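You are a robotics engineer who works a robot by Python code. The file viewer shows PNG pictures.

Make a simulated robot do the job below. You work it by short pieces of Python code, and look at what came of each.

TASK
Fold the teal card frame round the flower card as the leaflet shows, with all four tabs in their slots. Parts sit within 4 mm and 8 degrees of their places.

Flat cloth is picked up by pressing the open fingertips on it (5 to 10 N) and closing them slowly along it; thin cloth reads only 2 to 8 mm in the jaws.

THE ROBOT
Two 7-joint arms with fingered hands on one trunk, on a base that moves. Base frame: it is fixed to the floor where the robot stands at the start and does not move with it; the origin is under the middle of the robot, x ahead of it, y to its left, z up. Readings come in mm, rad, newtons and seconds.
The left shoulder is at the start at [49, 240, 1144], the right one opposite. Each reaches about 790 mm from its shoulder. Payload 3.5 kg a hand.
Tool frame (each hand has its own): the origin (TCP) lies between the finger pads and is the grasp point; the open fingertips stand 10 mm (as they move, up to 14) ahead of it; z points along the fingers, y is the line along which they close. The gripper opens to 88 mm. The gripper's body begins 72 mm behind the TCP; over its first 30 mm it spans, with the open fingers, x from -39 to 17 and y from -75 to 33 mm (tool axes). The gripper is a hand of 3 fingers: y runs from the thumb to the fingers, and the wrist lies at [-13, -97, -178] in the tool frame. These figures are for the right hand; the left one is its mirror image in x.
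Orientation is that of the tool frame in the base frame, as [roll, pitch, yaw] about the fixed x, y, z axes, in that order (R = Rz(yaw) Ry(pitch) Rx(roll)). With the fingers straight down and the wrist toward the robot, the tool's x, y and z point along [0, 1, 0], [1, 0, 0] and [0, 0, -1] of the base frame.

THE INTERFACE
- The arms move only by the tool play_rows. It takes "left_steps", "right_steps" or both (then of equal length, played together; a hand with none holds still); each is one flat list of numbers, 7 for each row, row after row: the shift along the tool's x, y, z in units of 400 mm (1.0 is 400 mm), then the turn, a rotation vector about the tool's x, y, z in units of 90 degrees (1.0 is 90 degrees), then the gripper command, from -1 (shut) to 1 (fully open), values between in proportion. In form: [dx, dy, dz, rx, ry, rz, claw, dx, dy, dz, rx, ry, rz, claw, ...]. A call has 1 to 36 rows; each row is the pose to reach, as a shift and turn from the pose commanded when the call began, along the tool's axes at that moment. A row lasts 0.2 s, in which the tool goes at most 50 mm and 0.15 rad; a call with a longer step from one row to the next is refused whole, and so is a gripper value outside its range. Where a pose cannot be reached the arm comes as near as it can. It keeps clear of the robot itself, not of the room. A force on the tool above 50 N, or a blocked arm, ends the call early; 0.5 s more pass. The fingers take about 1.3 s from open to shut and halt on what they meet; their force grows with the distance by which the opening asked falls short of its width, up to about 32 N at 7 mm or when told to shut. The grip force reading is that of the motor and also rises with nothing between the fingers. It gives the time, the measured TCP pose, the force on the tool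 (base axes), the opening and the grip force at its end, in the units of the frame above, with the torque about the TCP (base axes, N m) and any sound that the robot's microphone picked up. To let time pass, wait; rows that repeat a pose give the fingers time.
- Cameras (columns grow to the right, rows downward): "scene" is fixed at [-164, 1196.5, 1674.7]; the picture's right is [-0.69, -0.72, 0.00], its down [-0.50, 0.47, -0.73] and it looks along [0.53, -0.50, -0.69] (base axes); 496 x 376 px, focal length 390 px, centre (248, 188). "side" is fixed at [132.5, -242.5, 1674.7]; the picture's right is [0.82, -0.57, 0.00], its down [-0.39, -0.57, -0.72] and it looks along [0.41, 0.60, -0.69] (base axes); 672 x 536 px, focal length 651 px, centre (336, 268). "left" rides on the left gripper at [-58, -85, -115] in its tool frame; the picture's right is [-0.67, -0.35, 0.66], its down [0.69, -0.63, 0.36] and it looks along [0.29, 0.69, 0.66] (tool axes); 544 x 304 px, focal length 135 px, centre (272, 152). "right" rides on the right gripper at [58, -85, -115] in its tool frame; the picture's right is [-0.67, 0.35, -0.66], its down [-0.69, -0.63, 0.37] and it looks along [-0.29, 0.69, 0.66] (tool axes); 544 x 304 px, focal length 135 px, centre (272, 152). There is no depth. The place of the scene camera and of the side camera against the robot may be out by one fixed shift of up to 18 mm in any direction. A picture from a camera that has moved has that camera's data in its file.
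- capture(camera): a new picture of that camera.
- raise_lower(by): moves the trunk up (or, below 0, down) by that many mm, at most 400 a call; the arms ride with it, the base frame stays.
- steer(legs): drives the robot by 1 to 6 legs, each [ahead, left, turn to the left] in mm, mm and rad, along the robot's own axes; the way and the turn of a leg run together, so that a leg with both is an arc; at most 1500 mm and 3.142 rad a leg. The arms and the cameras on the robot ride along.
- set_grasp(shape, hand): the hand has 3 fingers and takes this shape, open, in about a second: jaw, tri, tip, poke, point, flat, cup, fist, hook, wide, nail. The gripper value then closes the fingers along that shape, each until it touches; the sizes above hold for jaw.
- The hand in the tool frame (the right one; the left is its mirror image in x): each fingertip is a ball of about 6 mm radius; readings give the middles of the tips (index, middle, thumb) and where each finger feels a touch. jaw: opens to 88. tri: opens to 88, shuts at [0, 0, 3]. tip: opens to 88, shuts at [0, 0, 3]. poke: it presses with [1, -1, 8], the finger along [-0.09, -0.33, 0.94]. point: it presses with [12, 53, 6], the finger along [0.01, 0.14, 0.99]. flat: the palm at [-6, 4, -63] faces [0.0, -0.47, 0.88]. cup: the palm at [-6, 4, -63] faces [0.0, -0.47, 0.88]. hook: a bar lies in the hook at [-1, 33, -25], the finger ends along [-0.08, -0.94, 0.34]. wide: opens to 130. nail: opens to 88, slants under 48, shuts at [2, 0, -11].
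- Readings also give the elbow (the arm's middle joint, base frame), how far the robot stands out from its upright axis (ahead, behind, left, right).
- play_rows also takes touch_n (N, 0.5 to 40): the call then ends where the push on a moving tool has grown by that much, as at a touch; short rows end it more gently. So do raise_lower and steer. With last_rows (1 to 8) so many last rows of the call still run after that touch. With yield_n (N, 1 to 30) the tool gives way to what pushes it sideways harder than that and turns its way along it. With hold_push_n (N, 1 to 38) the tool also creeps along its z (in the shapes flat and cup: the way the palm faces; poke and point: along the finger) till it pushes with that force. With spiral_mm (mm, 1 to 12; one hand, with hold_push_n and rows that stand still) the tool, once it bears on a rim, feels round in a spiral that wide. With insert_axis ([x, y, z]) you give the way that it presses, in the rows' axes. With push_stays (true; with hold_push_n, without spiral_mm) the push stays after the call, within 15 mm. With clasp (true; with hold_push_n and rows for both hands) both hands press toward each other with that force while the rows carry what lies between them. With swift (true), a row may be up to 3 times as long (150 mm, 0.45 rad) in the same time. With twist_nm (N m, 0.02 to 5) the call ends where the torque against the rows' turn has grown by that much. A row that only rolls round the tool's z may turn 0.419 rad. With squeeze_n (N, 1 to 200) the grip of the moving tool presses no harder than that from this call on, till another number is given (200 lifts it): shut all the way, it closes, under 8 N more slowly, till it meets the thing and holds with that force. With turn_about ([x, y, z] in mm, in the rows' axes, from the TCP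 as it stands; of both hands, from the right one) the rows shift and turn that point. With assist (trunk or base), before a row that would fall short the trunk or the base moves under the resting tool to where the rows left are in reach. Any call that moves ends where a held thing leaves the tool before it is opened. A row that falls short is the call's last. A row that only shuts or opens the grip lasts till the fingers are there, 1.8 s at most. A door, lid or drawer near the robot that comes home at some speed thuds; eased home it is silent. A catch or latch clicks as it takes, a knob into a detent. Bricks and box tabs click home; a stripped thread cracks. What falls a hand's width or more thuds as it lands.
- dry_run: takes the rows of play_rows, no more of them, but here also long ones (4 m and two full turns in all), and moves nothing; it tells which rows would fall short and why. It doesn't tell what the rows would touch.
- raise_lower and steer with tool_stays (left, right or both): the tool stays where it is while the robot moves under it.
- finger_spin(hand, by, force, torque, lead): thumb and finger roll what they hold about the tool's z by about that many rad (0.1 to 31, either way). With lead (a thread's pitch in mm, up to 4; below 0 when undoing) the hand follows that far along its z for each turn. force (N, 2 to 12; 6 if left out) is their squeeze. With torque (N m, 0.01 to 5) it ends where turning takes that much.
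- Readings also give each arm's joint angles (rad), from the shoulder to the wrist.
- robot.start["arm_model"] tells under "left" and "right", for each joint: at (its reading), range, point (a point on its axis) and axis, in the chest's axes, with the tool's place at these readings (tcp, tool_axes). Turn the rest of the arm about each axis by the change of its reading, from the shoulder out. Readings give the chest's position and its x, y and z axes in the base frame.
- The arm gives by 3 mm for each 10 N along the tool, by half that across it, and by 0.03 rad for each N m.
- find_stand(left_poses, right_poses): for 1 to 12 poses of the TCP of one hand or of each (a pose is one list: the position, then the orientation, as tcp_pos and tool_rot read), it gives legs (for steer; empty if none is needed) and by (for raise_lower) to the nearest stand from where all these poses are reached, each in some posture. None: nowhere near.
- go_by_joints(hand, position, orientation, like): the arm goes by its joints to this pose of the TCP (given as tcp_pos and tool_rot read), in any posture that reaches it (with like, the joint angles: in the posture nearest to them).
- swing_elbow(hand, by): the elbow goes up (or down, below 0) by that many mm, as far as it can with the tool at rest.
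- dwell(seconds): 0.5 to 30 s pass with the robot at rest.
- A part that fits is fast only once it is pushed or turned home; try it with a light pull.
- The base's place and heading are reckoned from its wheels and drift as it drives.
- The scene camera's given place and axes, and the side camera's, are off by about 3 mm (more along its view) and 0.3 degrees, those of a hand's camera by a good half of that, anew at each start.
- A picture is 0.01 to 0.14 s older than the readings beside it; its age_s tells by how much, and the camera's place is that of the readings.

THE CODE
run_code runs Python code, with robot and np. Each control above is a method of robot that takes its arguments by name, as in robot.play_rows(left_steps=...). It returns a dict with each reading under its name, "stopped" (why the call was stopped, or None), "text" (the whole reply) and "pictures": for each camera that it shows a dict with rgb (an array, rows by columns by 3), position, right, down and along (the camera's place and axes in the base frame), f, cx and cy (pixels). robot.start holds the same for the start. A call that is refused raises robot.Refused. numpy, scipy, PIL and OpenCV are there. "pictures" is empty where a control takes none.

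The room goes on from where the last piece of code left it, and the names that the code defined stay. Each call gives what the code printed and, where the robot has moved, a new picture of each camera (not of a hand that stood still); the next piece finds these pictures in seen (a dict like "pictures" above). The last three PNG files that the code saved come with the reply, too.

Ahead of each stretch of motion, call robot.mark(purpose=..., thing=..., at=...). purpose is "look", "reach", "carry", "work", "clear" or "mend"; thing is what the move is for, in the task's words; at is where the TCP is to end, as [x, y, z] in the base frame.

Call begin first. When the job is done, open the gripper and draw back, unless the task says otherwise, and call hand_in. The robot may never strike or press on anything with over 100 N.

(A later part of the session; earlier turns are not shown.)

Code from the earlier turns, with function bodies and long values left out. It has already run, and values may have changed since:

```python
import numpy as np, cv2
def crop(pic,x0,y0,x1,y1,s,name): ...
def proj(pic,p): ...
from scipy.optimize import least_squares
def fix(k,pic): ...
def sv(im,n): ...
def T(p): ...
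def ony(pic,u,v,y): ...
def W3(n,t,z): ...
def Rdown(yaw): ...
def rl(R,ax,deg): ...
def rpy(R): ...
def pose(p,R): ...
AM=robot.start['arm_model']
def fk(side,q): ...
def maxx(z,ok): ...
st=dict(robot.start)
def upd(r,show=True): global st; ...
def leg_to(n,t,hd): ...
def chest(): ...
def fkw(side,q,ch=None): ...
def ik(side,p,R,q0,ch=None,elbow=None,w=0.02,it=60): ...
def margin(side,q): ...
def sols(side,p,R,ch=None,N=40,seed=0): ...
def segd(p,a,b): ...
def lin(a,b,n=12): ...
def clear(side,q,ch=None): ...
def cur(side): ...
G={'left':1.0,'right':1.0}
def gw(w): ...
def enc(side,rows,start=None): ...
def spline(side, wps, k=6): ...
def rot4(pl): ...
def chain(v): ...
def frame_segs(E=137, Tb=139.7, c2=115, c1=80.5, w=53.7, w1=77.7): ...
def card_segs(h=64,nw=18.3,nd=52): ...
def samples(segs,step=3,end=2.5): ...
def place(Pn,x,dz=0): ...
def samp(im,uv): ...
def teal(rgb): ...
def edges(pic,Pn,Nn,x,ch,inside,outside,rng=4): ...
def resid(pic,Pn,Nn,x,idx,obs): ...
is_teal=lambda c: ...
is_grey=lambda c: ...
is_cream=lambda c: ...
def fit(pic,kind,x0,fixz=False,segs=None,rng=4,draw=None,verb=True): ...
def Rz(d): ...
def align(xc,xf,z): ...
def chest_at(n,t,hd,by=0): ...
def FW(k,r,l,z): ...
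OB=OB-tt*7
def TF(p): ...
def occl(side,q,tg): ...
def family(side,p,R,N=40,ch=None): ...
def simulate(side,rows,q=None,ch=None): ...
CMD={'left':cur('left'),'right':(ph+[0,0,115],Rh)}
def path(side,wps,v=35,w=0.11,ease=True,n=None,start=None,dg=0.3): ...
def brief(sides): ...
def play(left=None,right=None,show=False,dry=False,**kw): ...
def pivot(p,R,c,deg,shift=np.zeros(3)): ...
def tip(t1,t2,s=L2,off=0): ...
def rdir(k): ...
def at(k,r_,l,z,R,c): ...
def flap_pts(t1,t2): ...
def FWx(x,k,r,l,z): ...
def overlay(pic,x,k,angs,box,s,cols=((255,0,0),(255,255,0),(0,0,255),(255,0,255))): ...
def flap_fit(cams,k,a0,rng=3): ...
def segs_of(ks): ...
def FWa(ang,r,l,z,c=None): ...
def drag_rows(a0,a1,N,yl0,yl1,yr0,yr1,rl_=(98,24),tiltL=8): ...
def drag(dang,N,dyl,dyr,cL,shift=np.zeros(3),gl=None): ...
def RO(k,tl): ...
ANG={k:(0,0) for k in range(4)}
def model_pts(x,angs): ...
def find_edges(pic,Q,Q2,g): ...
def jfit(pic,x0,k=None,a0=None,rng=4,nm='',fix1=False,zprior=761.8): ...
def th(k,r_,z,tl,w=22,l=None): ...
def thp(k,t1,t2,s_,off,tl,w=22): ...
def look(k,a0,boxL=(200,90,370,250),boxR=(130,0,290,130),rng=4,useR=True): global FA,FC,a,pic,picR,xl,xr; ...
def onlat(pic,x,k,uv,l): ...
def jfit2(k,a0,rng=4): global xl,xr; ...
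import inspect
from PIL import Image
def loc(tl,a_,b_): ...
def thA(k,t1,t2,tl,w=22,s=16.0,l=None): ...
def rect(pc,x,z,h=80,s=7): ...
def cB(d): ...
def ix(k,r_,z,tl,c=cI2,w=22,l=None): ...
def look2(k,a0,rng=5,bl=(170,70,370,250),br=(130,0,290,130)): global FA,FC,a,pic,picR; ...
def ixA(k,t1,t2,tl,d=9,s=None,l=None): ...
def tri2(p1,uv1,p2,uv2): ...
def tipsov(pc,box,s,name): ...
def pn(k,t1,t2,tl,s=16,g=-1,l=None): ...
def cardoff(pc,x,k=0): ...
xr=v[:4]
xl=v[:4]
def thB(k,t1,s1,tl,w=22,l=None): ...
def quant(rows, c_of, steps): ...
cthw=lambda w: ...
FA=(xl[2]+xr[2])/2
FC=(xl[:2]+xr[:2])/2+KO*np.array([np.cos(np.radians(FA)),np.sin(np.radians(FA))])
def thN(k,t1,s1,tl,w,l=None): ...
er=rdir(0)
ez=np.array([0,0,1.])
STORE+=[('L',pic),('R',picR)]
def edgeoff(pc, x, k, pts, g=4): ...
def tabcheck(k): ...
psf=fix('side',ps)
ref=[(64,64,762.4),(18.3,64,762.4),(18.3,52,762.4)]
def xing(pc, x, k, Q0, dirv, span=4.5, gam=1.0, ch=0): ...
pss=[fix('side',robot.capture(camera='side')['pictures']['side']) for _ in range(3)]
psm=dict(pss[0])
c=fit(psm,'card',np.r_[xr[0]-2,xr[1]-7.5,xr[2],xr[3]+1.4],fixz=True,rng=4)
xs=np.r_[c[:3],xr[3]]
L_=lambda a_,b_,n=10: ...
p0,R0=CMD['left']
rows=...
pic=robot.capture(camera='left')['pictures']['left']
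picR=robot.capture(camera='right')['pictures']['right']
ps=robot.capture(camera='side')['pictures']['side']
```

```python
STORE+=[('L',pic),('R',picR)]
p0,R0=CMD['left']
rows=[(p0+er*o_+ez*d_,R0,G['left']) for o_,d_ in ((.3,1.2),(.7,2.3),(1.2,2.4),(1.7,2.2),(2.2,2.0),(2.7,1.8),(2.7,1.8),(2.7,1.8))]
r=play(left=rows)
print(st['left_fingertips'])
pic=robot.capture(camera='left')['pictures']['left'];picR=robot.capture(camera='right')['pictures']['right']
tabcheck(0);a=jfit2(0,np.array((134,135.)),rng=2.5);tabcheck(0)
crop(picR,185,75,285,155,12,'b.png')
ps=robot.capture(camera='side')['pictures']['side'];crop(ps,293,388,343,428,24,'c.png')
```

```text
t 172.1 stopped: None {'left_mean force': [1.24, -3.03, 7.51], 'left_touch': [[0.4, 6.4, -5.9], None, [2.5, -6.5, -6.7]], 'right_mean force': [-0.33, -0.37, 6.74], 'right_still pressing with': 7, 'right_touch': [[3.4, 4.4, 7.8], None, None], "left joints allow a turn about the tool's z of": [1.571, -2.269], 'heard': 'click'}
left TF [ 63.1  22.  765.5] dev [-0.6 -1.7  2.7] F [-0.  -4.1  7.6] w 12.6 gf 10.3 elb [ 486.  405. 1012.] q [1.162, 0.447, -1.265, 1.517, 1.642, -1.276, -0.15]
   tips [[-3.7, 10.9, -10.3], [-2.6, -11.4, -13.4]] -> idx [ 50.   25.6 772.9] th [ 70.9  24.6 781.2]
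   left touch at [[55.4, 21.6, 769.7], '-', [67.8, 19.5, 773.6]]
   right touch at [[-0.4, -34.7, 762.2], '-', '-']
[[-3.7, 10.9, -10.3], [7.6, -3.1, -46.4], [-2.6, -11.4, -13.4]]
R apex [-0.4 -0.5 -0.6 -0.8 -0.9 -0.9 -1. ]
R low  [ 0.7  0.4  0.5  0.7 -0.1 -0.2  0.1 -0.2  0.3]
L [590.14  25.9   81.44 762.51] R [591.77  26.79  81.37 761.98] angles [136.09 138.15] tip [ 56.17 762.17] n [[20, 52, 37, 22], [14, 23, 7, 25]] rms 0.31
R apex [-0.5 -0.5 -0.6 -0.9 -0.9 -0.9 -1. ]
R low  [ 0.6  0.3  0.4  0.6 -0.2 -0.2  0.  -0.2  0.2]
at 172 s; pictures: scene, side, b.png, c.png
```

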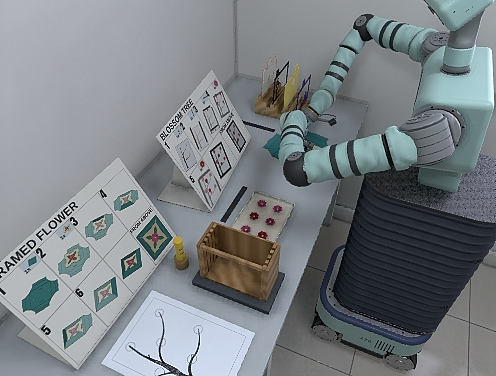

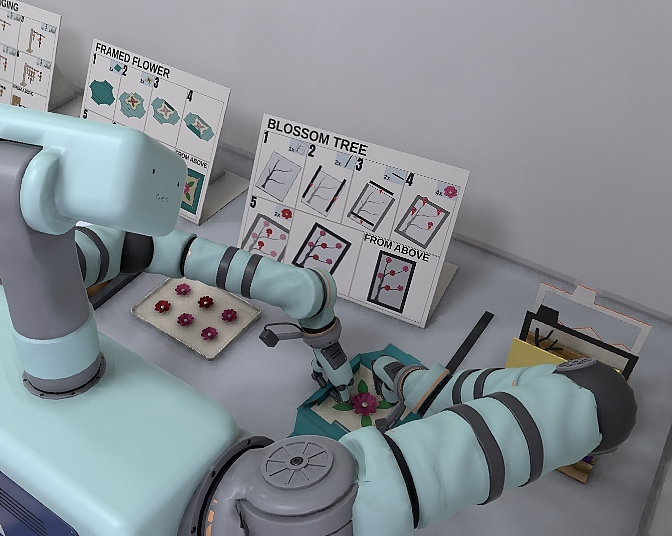

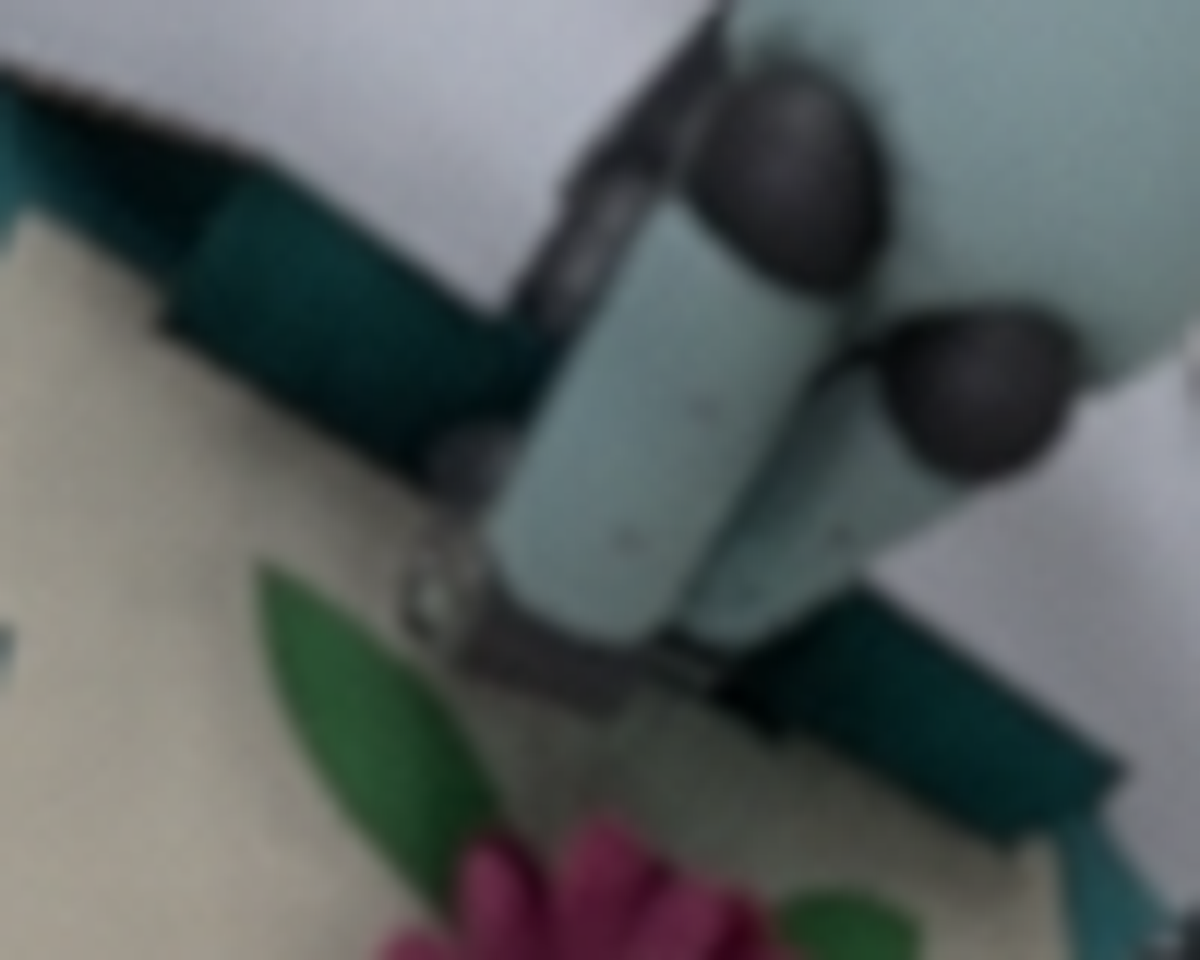

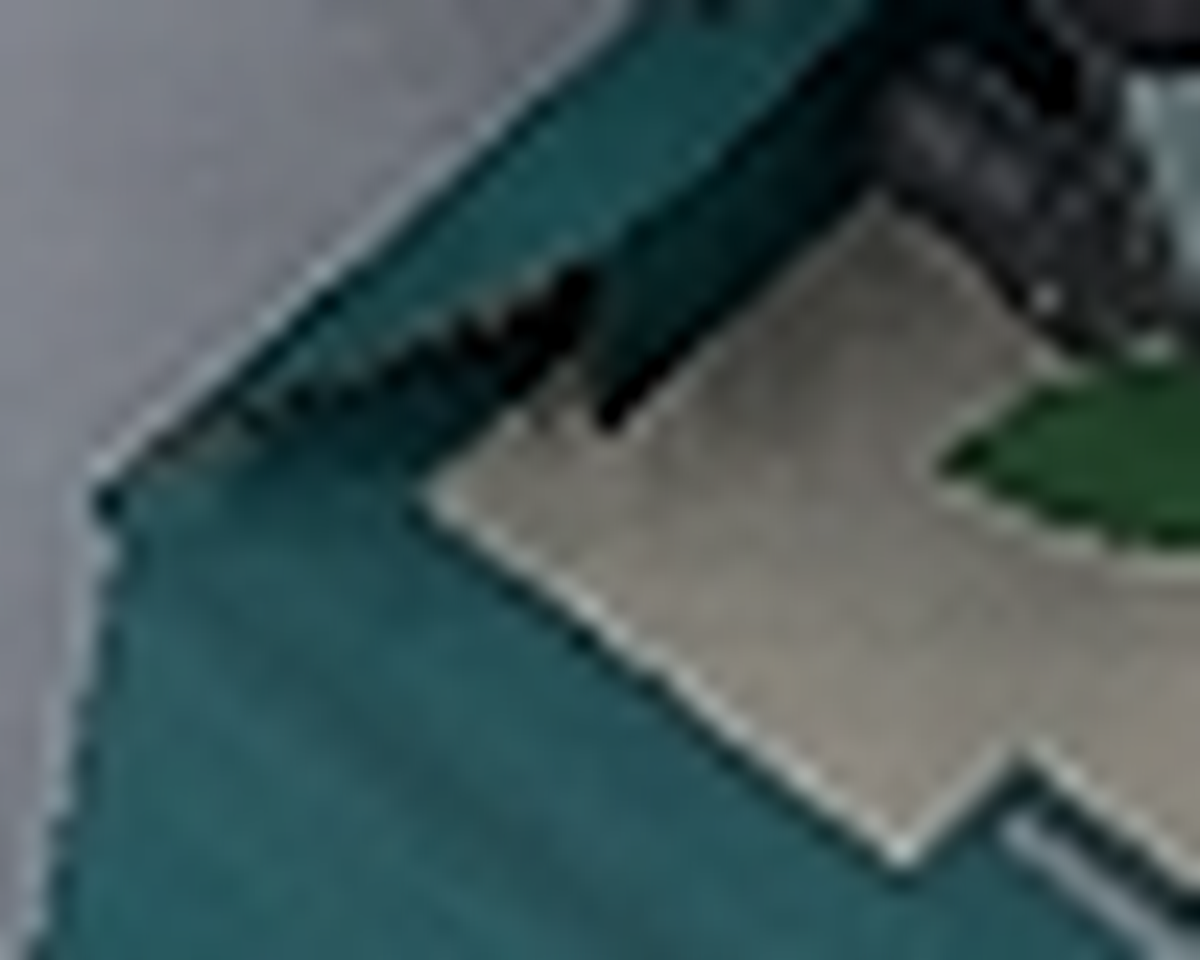

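```python
done=[0];ANG[0]=(136,137)
print('cmd TF',TF(CMD['left'][0]))
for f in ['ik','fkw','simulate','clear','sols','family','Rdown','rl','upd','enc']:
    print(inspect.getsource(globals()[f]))
print(OB)
print({s:[j['range'] for j in robot.start['arm_model'][s]['joints']] if 'joints' in robot.start['arm_model'][s] else robot.start['arm_model'][s].keys() for s in ('left','right')})
```

```text
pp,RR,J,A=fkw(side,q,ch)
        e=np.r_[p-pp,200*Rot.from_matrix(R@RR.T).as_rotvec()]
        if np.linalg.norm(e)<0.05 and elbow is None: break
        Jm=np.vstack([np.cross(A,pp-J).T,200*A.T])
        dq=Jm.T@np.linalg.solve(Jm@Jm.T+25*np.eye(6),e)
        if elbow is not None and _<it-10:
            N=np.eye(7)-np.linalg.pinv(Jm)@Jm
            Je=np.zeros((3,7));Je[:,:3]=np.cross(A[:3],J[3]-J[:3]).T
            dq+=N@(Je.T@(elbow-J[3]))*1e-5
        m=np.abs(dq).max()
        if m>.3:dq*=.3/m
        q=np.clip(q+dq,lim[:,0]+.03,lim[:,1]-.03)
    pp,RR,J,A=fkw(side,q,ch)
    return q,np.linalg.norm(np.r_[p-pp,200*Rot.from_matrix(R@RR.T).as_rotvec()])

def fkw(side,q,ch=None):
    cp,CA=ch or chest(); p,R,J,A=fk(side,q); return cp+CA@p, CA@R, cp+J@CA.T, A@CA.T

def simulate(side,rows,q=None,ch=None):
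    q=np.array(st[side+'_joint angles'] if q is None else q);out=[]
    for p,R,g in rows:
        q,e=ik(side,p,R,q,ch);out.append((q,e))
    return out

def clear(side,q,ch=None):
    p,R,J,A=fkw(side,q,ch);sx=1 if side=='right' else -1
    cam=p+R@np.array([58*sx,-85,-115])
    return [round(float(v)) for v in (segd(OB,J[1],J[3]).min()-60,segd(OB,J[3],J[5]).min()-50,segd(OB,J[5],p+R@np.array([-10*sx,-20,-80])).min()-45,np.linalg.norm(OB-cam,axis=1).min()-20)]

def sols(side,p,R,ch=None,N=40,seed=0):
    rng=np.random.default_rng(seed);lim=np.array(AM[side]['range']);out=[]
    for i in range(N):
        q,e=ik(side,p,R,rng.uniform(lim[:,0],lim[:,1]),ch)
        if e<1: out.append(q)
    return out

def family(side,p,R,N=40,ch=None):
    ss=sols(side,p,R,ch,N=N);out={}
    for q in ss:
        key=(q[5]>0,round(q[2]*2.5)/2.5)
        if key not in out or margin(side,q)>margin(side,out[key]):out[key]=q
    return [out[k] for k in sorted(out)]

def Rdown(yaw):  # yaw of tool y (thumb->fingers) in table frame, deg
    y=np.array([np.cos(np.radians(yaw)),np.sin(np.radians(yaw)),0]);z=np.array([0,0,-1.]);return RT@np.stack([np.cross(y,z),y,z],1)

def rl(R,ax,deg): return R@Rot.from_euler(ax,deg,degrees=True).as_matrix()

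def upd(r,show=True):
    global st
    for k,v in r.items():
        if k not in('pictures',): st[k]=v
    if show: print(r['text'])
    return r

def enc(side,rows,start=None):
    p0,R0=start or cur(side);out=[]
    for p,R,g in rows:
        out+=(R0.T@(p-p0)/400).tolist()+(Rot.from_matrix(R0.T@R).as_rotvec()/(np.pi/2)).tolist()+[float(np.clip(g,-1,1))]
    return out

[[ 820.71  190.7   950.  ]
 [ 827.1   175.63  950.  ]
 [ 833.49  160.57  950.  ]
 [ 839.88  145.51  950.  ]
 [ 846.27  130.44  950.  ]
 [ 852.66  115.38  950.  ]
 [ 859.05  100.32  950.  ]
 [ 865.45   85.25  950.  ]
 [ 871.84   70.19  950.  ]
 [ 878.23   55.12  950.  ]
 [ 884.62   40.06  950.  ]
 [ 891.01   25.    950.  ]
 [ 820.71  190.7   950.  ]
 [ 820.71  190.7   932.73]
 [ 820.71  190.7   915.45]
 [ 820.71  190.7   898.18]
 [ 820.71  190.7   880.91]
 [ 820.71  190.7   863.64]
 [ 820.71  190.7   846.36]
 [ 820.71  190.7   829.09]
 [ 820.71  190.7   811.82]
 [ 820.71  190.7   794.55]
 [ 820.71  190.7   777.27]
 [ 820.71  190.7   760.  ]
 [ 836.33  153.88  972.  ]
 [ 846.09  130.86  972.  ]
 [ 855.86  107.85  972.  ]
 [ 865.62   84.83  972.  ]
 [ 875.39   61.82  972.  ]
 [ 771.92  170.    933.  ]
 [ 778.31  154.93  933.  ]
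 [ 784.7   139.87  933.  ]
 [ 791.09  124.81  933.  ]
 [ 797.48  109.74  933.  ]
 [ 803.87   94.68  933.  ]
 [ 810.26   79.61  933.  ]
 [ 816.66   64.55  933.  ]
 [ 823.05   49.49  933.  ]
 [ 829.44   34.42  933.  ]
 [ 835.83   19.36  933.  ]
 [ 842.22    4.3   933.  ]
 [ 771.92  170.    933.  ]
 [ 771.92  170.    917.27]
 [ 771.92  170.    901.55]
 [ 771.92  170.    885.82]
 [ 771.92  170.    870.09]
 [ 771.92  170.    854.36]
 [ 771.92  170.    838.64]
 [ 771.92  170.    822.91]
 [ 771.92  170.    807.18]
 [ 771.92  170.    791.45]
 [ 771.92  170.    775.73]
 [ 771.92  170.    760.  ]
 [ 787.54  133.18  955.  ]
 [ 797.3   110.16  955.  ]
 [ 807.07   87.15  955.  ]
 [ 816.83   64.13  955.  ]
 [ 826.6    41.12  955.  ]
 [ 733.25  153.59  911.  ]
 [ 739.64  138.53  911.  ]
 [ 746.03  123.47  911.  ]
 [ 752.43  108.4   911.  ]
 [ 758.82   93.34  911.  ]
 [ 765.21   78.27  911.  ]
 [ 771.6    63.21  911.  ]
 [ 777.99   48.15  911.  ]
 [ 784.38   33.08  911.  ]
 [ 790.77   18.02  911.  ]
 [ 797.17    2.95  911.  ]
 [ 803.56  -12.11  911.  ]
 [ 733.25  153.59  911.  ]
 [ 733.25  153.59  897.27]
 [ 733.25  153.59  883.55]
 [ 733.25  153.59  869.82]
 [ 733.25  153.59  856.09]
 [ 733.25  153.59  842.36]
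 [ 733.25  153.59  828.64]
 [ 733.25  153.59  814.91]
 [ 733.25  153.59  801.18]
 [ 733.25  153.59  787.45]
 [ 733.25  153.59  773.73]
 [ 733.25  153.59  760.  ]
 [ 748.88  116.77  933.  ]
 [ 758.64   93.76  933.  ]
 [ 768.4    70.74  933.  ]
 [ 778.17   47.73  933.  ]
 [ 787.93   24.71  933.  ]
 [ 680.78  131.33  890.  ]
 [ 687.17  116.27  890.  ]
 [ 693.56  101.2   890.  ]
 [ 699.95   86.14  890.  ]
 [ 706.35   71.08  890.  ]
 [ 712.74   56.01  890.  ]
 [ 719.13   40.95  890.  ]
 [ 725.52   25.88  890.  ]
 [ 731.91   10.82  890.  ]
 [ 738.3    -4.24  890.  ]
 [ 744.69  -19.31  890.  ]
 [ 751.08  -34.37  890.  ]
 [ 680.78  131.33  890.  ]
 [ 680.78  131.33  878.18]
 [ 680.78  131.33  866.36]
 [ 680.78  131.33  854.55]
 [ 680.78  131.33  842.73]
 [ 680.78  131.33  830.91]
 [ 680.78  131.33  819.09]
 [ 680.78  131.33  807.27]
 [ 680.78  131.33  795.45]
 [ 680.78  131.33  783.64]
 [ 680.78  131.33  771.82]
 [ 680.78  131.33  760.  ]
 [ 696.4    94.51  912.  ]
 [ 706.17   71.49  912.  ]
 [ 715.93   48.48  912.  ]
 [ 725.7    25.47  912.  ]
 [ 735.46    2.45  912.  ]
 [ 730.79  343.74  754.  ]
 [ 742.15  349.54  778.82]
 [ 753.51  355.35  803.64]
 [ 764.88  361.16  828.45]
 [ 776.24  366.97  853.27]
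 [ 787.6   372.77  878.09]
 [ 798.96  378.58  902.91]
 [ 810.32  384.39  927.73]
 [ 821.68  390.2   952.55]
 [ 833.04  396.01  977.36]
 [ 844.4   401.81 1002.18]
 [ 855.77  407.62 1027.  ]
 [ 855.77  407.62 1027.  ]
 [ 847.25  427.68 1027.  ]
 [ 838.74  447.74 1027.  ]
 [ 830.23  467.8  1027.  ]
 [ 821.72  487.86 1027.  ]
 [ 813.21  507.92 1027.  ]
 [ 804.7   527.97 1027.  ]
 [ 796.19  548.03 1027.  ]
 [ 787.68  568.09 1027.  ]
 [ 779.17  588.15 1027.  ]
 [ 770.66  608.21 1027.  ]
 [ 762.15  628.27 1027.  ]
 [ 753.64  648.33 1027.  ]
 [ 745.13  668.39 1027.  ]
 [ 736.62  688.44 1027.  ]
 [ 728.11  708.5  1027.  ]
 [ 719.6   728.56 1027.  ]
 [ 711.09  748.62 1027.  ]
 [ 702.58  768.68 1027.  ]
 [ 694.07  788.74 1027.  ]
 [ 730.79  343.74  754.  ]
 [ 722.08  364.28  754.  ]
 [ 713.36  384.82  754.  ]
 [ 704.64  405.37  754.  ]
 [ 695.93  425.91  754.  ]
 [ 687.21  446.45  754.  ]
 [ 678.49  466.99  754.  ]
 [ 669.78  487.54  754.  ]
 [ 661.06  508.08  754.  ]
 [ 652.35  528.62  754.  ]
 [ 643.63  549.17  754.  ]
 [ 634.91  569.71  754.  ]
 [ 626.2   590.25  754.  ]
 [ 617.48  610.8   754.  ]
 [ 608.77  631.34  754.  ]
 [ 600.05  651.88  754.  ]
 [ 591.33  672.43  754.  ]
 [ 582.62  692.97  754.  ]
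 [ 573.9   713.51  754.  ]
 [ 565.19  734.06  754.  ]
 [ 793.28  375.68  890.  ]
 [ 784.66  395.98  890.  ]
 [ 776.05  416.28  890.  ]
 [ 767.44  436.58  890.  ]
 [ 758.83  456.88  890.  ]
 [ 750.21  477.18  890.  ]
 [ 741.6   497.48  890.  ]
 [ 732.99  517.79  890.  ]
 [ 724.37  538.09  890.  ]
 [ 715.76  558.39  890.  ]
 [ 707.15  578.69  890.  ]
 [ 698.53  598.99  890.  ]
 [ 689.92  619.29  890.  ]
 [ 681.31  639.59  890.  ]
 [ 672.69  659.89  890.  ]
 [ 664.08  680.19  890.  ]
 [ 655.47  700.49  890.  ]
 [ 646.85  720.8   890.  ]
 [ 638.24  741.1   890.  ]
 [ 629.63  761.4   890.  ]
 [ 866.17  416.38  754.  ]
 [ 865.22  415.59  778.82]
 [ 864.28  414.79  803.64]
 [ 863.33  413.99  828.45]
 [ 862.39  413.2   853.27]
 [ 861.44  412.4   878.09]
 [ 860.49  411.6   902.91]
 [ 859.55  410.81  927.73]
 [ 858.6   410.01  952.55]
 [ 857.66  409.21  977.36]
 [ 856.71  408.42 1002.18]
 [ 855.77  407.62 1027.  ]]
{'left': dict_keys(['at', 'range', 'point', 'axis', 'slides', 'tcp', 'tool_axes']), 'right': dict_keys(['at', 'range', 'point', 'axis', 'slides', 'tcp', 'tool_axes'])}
at 172 s; pictures: none, as the robot has not moved
```

```python
def turnrows(dang,cnew,N,p0,R0,g,c0):
    sp=np.ones(N);sp[[0,-1]]=.3;sp[[1,-2]]=.7;us=np.cumsum(sp)/sp.sum();c=W3(c0[0],c0[1],0);c1=W3(cnew[0],cnew[1],0)
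    return [(c+(c1-c)*u+Rz(dang*u)@(p0-c),Rz(dang*u)@R0,g) for u in us]
c0=(xl[:2]+xr[:2])/2
print(np.array(AM['left']['range']))
for cn,da in (((610,55),-77),((600,50),-77),((600,50),-70),((590,60),-77)):
    rows=turnrows(da,cn,14,*CMD['left'],G['left'],c0);o=simulate('left',rows)
    q=o[-1][0];print(cn,da,'err',max(e for q_,e in o).round(1),'q',q.round(2),'elbow',T(fkw('left',q)[2][3]).round(),'clear',clear('left',q))
# near station
FCs,FAs=FC.copy(),FA
for cn,fa in (((610,55),4),((600,50),4),((600,50),11)):
    FC=np.array(cn,float);FA=fa
    for nm,w_ in (('start',th(2,146,768,-5.5,l=-24)),('piv',th(2,132,782,25,l=-24)),('pinch',pn(2,27,102,28,l=-24)),('B',th(2,112,773,-3,l=-24)),('C',th(2,70,781,14,10,l=-24))):
        fam=family('left',w_[0],w_[1],N=20);fam=[q for q in fam if q[5]<0]
        b=max(fam,key=lambda q:margin('left',q)) if fam else None
        print(cn,fa,nm,None if b is None else (b.round(2),round(margin('left',b),2),T(fkw('left',b)[2][3]).round(),T(fkw('left',b)[2][5]).round()))
FC,FA=FCs,FAs
```

```text
[[-1.15  2.97]
 [-0.4   2.57]
 [-2.57  2.57]
 [ 0.03  2.51]
 [-2.86  2.86]
 [-2.86  2.86]
 [-3.    3.  ]]
(610, 55) -77 err 19.7 q [ 1.27 -0.16 -0.34  0.44  1.33 -2.14 -1.72] elbow [ 475.  233. 1027.] clear [365, 129, 122, 142]
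(600, 50) -77 err 9.2 q [ 1.45 -0.22 -0.55  0.09  1.51 -1.92 -1.92] elbow [ 475.  199. 1069.] clear [378, 131, 127, 147]
(600, 50) -70 err 0.0 q [ 1.41 -0.1  -1.14  0.31  2.11 -1.88 -1.73] elbow [ 484.  228. 1051.] clear [365, 127, 125, 153]
(590, 60) -77 err 0.0 q [ 1.39 -0.05 -1.17  0.44  2.12 -1.92 -1.74] elbow [ 488.  243. 1046.] clear [359, 133, 131, 151]
(610, 55) 4 start (array([ 0.33,  0.05, -1.12,  1.91,  0.18, -2.08,  1.86]), 0.45, array([278., 339., 850.]), array([367.,  76., 926.]))
(610, 55) 4 piv (array([ 0.53, -0.  , -0.84,  1.78,  1.07, -2.46,  2.04]), 0.4, array([341., 320., 872.]), array([474.,  84., 966.]))
(610, 55) 4 pinch (array([ 0.58, -0.03, -0.75,  1.73,  1.17, -2.54,  2.03]), 0.32, array([353., 310., 879.]), array([504.,  87., 980.]))
(610, 55) 4 B (array([ 0.39,  0.03, -1.01,  1.86,  0.26, -2.05,  1.78]), 0.43, array([298., 333., 855.]), array([407.,  79., 935.]))
(610, 55) 4 C (array([ 0.58,  0.01, -0.81,  1.72,  0.77, -2.22,  1.82]), 0.41, array([354., 321., 878.]), array([495.,  85., 963.]))
(600, 50) 4 start (array([ 0.34,  0.04, -1.15,  1.91,  0.19, -2.12,  1.91]), 0.44, array([278., 337., 850.]), array([357.,  71., 926.]))
(600, 50) 4 piv (array([ 0.53, -0.01, -0.87,  1.8 ,  1.08, -2.48,  2.08]), 0.38, array([338., 319., 871.]), array([464.,  79., 966.]))
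(600, 50) 4 pinch (array([ 0.57, -0.04, -0.77,  1.75,  1.18, -2.56,  2.07]), 0.3, array([350., 308., 878.]), array([494.,  82., 980.]))
(600, 50) 4 B (array([ 0.39,  0.03, -1.04,  1.87,  0.28, -2.09,  1.83]), 0.43, array([298., 332., 855.]), array([397.,  74., 935.]))
(600, 50) 4 C (array([ 0.58,  0.01, -0.85,  1.73,  0.78, -2.24,  1.86]), 0.41, array([353., 321., 878.]), array([485.,  80., 963.]))
(600, 50) 11 start (array([ 0.41, -0.03, -1.19,  1.81,  0.3 , -2.29,  2.17]), 0.37, array([295., 314., 857.]), array([356.,  41., 926.]))
(600, 50) 11 piv (array([ 0.57, -0.03, -0.91,  1.75,  1.12, -2.51,  2.28]), 0.35, array([347., 310., 877.]), array([461.,  62., 966.]))
(600, 50) 11 pinch (array([ 0.6 , -0.05, -0.81,  1.71,  1.21, -2.58,  2.26]), 0.29, array([356., 303., 882.]), array([491.,  69., 980.]))
(600, 50) 11 B (array([ 0.47, -0.01, -1.1 ,  1.79,  0.39, -2.25,  2.1 ]), 0.39, array([317., 316., 863.]), array([396.,  49., 935.]))
(600, 50) 11 C (array([ 0.62, -0.  , -0.89,  1.7 ,  0.84, -2.32,  2.08]), 0.4, array([362., 315., 883.]), array([482.,  66., 963.]))
at 172 s; pictures: none, as the robot has not moved
```

```python
p,R=cur('right');CMD['right']=(p-ez*2,CMD['right'][1]);Rr0=CMD['right'][1];print(T(p))
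wps=[(p+ez*22,Rr0,1),(W3(598,-35,815),Rr0,1)]
rr=path('right',spline('right',wps),v=16,w=0.1)
o=simulate('right',rr);print(len(rr),T(fkw('right',o[-1][0])[2][3]).round(),clear('right',o[-1][0]))
p0,R0=CMD['left']
ll=[(p0+er*o_+ez*d_,R0,G['left']) for o_,d_ in ((-.6,.6),(-1.2,1.4),(-1.5,2.2))]
ll=ll+[(ll[-1][0],R0,-1)]*(len(rr)-3)
rr=[(CMD['right'][0],Rr0,1)]*2+rr;ll=ll+[ll[-1]]*2
robot.mark(purpose='reach',thing='ridge of the teal frame, to turn it',at=ll[-1][0].tolist())
r=play(left=ll,right=rr,squeeze_n=6)
print(st['left_fingertips'])
pic=robot.capture(camera='left')['pictures']['left'];picR=robot.capture(camera='right')['pictures']['right']
a=jfit2(0,np.array((136,137.)),rng=3);tabcheck(0);cardoff(picR,xr)
sv(rect(picR,xr,xr[3]+.7),'a.png')
```

```text
[624.91  17.08 768.9 ]
8 [ 450. -332. 1176.] [292, 105, 72, 175]
t 174.4 stopped: None {'left_touch': [[0.7, 6.4, -6.6], None, [0.6, -7.2, -5.8]], "left joints allow a turn about the tool's z of": [1.571, -2.269], "right joints allow a turn about the tool's z of": [1.571, -4.712]}
left TF [ 62.1  22.1 765.8] dev [-0.6 -1.2  0.8] F [-0.6 -0.7  4. ] w 11.1 gf 5.6 elb [ 489.  405. 1014.] q [1.164, 0.447, -1.267, 1.522, 1.642, -1.278, -0.141]
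   tips [[-3.7, 10.9, -10.3], [-2.1, -11.0, -11.7]] -> idx [ 49.   25.8 773.1] th [ 69.9  24.3 779.8]
right TF [-61.9 -16.8 815.5] dev [0.5 0.7 0.5] F [ 0.6 -1.   0.5] w 0.0 gf 0.0 elb [ 445. -329. 1178.] q [1.546, 1.206, -2.066, 2.044, -0.449, -0.236, 2.007]
   tips [[0.7, 0.3, 2.7], [5.9, -1.6, -34.7]] -> idx [-60.8 -16.5 812.9] th [-67.4  -7.7 849.1]
   left touch at [[54.3, 21.4, 770.6], '-', [67.6, 21.6, 773.2]]
[[-3.7, 10.9, -10.3], [7.1, -1.6, -49.6], [-2.1, -11.0, -11.7]]
L [590.86  26.87  81.54 762.28] R [590.68  26.83  81.4  761.73] angles [137.05 140.82] tip [ 57.15 761.9 ] n [[21, 52, 42, 22], [34, 52, 52, 12]] rms 0.47
R apex [-0.2 -0.2 -0.6 -0.8 -0.7 -0.8 -0.8]
R low  [1.4 1.4 1.2 1.3 0.8 0.1 0.1 0.7 1.3]
card [590.7   26.17  81.83 763.13] n 74 rms 0.19
card offset (flap0 r,l,deg) [-0.65 -0.12  0.43]
at 174 s; pictures: scene, right, side, a.png
```

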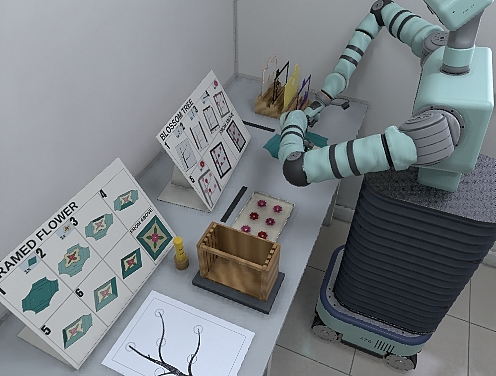

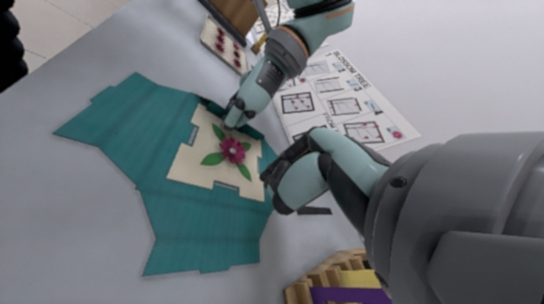

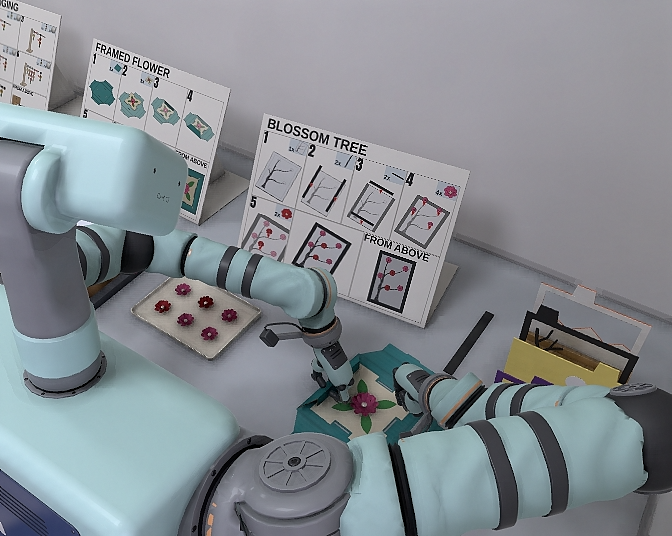

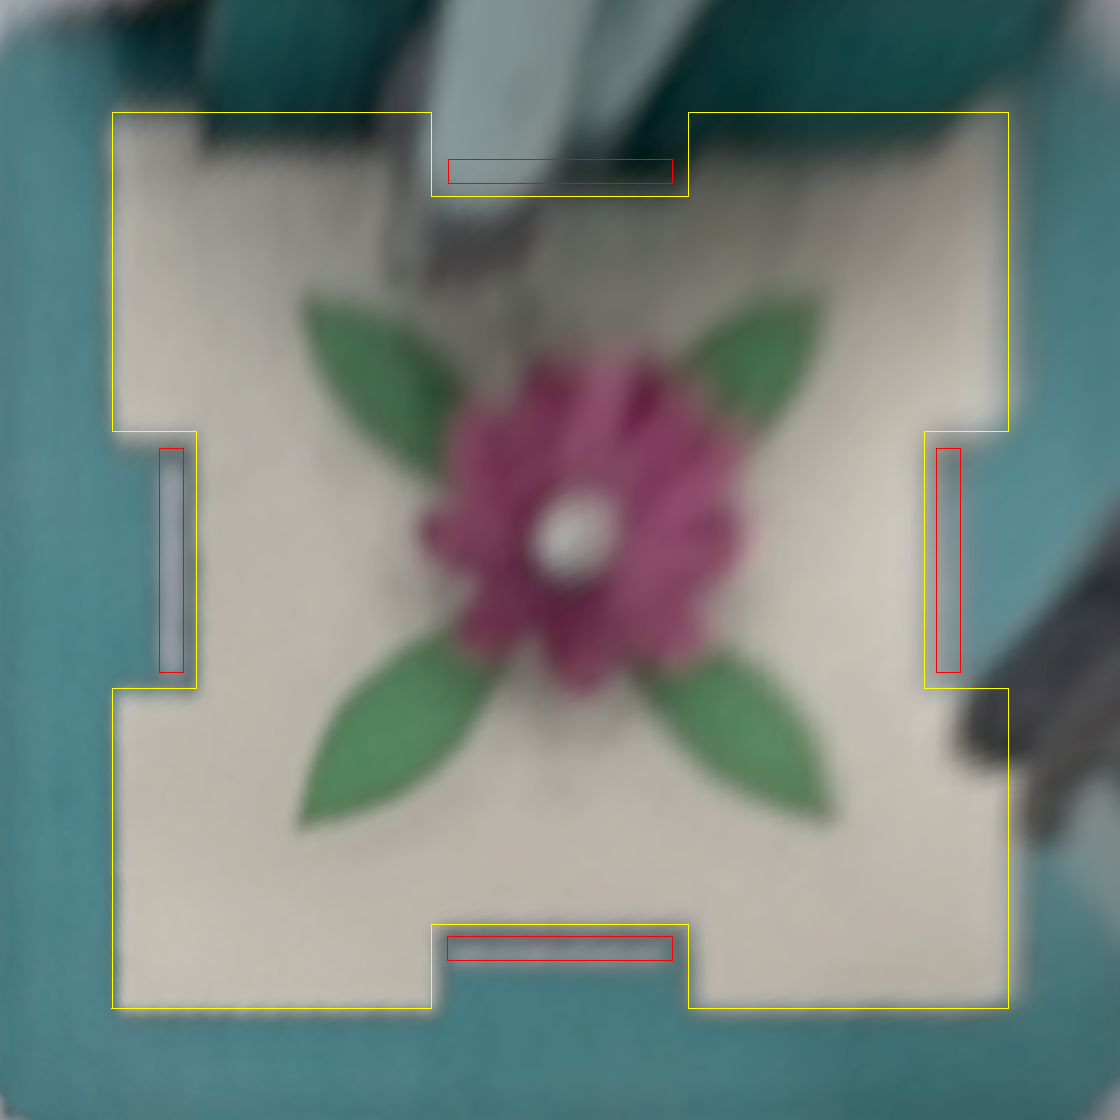

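```python
c0=(xl[:2]+xr[:2])/2;FA0=(xl[2]+xr[2])/2
p0,R0=CMD['left'];p1=p0+ez*1.3
TR=turnrows(-79,(592,60),15,p1,R0,-1,c0)
rows=[(p0+ez*.7,R0,-1),(p1,R0,-1)]+TR
play(left=rows,dry=True)
robot.mark(purpose='work',thing='teal frame (turn it to bring the opposite flap near)',at=TR[-1][0].tolist())
r=play(left=rows[:2+6])
def predict(u_row):
    p,R,g=u_row;Q=R@R0.T;ang=np.degrees(np.arctan2(Q[1,0],Q[0,0]));c=T(p+Q@(W3(c0[0],c0[1],p1[2])-p1));return c[:2],FA0+ang
cp,ap=predict(TR[5]);print('expected',cp,ap)
pic=robot.capture(camera='left')['pictures']['left'];picR=robot.capture(camera='right')['pictures']['right']
xl[:3]=np.r_[cp,ap];xr[:3]=np.r_[cp,ap]
def ovall(pc,x,box,s):
    x0,y0,x1,y1=box;im=np.array(Image.fromarray(pc['rgb'][y0:y1,x0:x1]).resize(((x1-x0)*s,(y1-y0)*s),Image.LANCZOS));im=(255*(im/255.)**.7).astype(np.uint8)
    for k in range(4):
        uv=(proj(pc,np.array([FWx(x,k,*q) for q in flap_pts(*ANG[k])]))-[x0,y0])*s
        cv2.polylines(im,[(uv*16).astype(np.int32)],True,(255,0,0),1,cv2.LINE_AA,4);cv2.line(im,tuple((uv[1]*16).astype(int)),tuple((uv[8]*16).astype(int)),(255,0,0),1,cv2.LINE_AA,4)
    return im
sv(ovall(pic,xl,(170,30,400,260),4),'a.png');sv(ovall(picR,xr,(30,30,330,290),4),'b.png')
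```

```text
every row is in reach
t 176.5 stopped: None {'left_touch': [[-4.8, 7.7, -6.4], None, [-1.8, -7.0, -4.9]], "left joints allow a turn about the tool's z of": [1.047, -2.793]}
left TF [ 77.7 -11.6 767. ] dev [-1.6 -0.   0.7] F [0.7 0.4 5.9] w 10.8 gf 6.0 elb [ 498.  371. 1020.] q [1.218, 0.342, -1.21, 1.218, 1.957, -1.517, -0.817]
   tips [[-3.7, 10.9, -10.3], [-4.7, -11.7, -10.9]] -> idx [ 68.3  -1.8 774.3] th [ 87.6 -12.  780.4]
   left touch at [[72.3, -2.9, 771.3], '-', [83.4, -12.9, 773.5]]
expected [591.24  39.6 ] 51.08509133979218
at 176 s; pictures: scene, left, side, a.png, b.png
```

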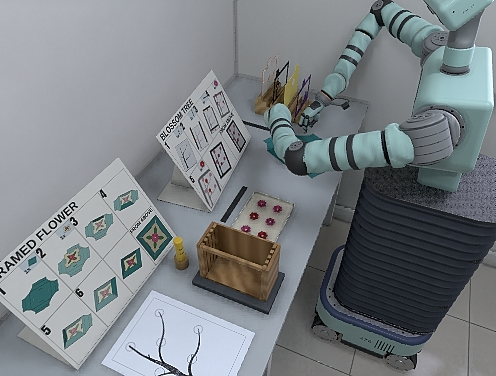

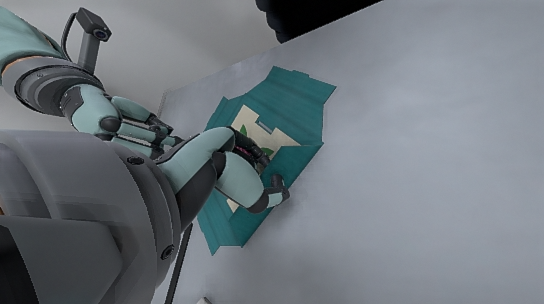

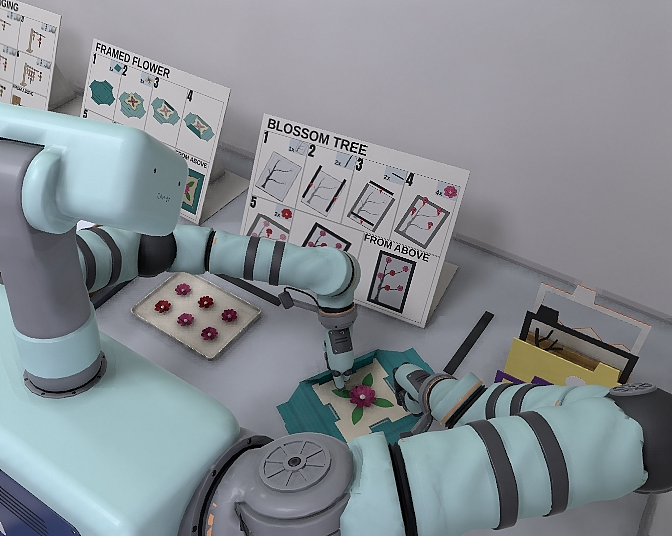

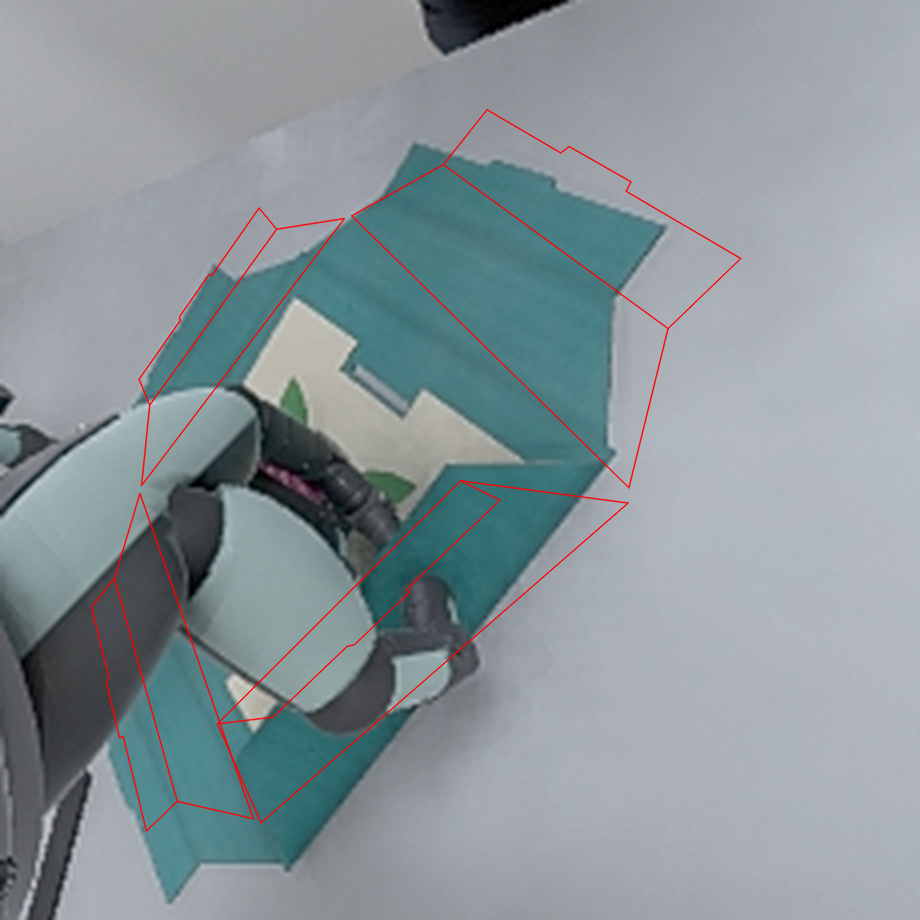

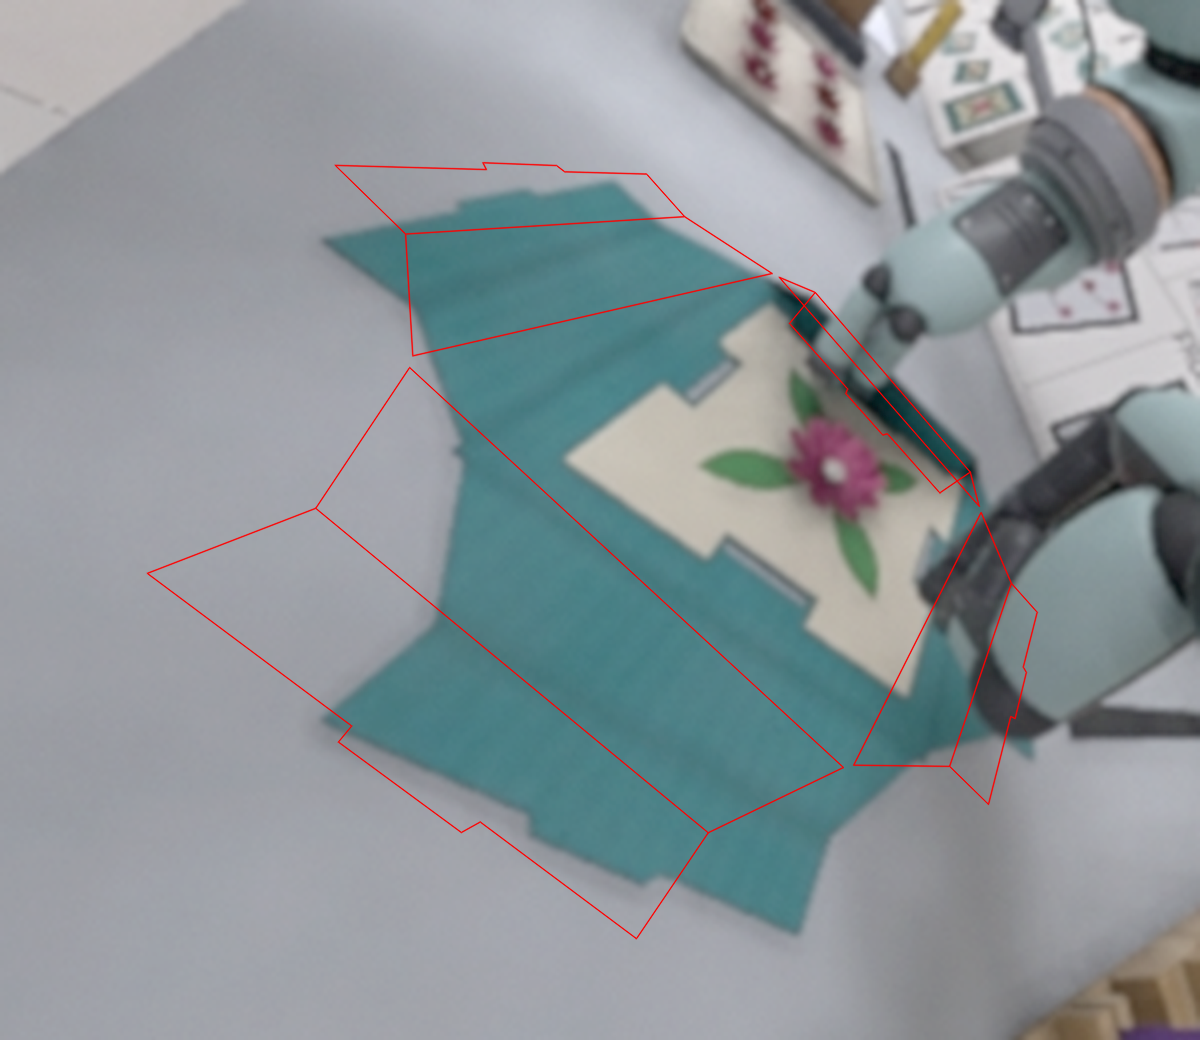

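```python
pin=T(cur('left')[0]+cur('left')[1]@np.array([-2,0,-8.]))[:2]
def lagpose(cp,ap,lag):
    c_,s_=np.cos(np.radians(lag)),np.sin(np.radians(lag));d=cp-pin;return np.r_[pin+[c_*d[0]-s_*d[1],s_*d[0]+c_*d[1]],ap+lag]
def refit(lag0=None):
    global xl,xr
    for rg in (8,4,2): a_=jfit2(0,np.array(ANG[0],float),rng=rg)
    return a_
xl[:3]=lagpose(cp,ap,12);xr[:3]=xl[:3]
refit();cardoff(picR,xr)
sv(ovall(picR,xr,(30,30,330,290),4),'b.png')
c1=(xl[:2]+xr[:2])/2;FA1=(xl[2]+xr[2])/2;print(c1,FA1,'lag',FA1-ap)
p0,R0=CMD['left']
for cn,fa in (((592,60),5),((585,62),5),((580,62),5),((585,70),3)):
    rows=turnrows(fa-FA1,cn,11,p0+ez*2,R0,-1,c1);o=simulate('left',rows)
    q=o[-1][0];print(cn,fa,'err',max(e for q_,e in o).round(1),'q',q.round(2),'elbow',T(fkw('left',q)[2][3]).round(),'clear',clear('left',q));play(left=rows,dry=True)
```

```text
Traceback (most recent call last):
  File "code109", line 9, in <module>
    refit();cardoff(picR,xr)
    ~~~~~^^
  File "code109", line 6, in refit
    for rg in (8,4,2): a_=jfit2(0,np.array(ANG[0],float),rng=rg)
                          ~~~~~^^^^^^^^^^^^^^^^^^^^^^^^^^^^^^^^^
  File "code76", line 17, in jfit2
    v=least_squares(fn,v,loss='soft_l1',f_scale=.3,max_nfev=10).x
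      ~~~~~~~~~~~~~^^^^^^^^^^^^^^^^^^^^^^^^^^^^^^^^^^^^^^^^^^^^
  File "code76", line 16, in <lambda>
    fn=lambda v:np.concatenate([((proj(pc,mp(x,v[8:])[0][idx])-ob)*nr[idx]).sum(1) for (pc,x),(idx,ob,nr,kk) in zip(((pic,v[:4]),(picR,v[4:8])),E)]+[[(v[3]-762.8)*.6,(v[7]-762)*.6,(v[2]-v[6])*1.0],(v[8:]-a0)*.01])
                                          ~~~~~~~~~~~~~~^^^^^
IndexError: index 208 is out of bounds for axis 0 with size 208
at 176 s; pictures: none, as the robot has not moved
```

```python
def posefit(pc,x,rngs=(8,4,2),zp=762,nm=''):
    x=np.array(x,float)
    for rg in rngs:
        Q,Q2,kk=model_pts(x,ANG);idx,ob,nr=find_edges(pc,Q,Q2,rg)
        fn=lambda v:np.r_[((proj(pc,model_pts(v,ANG)[0][idx])-ob)*nr[idx]).sum(1),(v[3]-zp)*.6]
        x=least_squares(fn,x,loss='soft_l1',f_scale=.4,max_nfev=12).x
    print(nm,x,'n',np.bincount(kk[idx],minlength=4),'rms',fn(x).std().round(2));return x
xl[:3]=lagpose(cp,ap,12);xr[:3]=xl[:3]
xl=posefit(pic,xl,nm='L');xr=posefit(picR,xr,nm='R');cardoff(picR,xr)
sv(ovall(picR,xr,(30,30,330,290),4),'b.png')
c1=(xl[:2]+xr[:2])/2;FA1=(xl[2]+xr[2])/2;print(c1,FA1,'lag',FA1-ap)
p0,R0=CMD['left']
for cn,fa in (((592,60),5),((585,62),5),((580,62),5),((585,70),3)):
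    rows=turnrows(fa-FA1,cn,11,p0+ez*2,R0,-1,c1);o=simulate('left',rows)
    q=o[-1][0];print(cn,fa,'err',max(e for q_,e in o).round(1),'q',q.round(2),'elbow',T(fkw('left',q)[2][3]).round(),'clear',clear('left',q));play(left=rows,dry=True)
```

```text
L [601.01  37.07  61.46 762.32] n [24 52 29 28] rms 0.35
R [602.32  37.09  61.43 761.76] n [26 51 52 10] rms 0.4
card [602.05  36.42  61.89 763.16] n 78 rms 0.13
card offset (flap0 r,l,deg) [-0.72 -0.08  0.47]
[601.67  37.08] 61.443506396123325 lag 10.358415056331147
(592, 60) 5 err 0.0 q [ 1.41 -0.08 -1.17  0.41  2.11 -1.99 -1.86] elbow [ 486.  233. 1050.] clear [362, 137, 135, 142]
every row is in reach
(585, 62) 5 err 0.0 q [ 1.38 -0.01 -1.18  0.56  2.12 -1.99 -1.78] elbow [ 492.  254. 1044.] clear [355, 144, 141, 149]
every row is in reach
(580, 62) 5 err 0.0 q [ 1.36  0.02 -1.19  0.63  2.12 -2.   -1.74] elbow [ 493.  262. 1041.] clear [352, 148, 145, 154]
every row is in reach
(585, 70) 3 err 0.0 q [ 1.37  0.01 -1.19  0.59  2.12 -2.01 -1.79] elbow [ 493.  260. 1043.] clear [353, 143, 141, 146]
every row is in reach
at 176 s; pictures: scene, side, b.png
```

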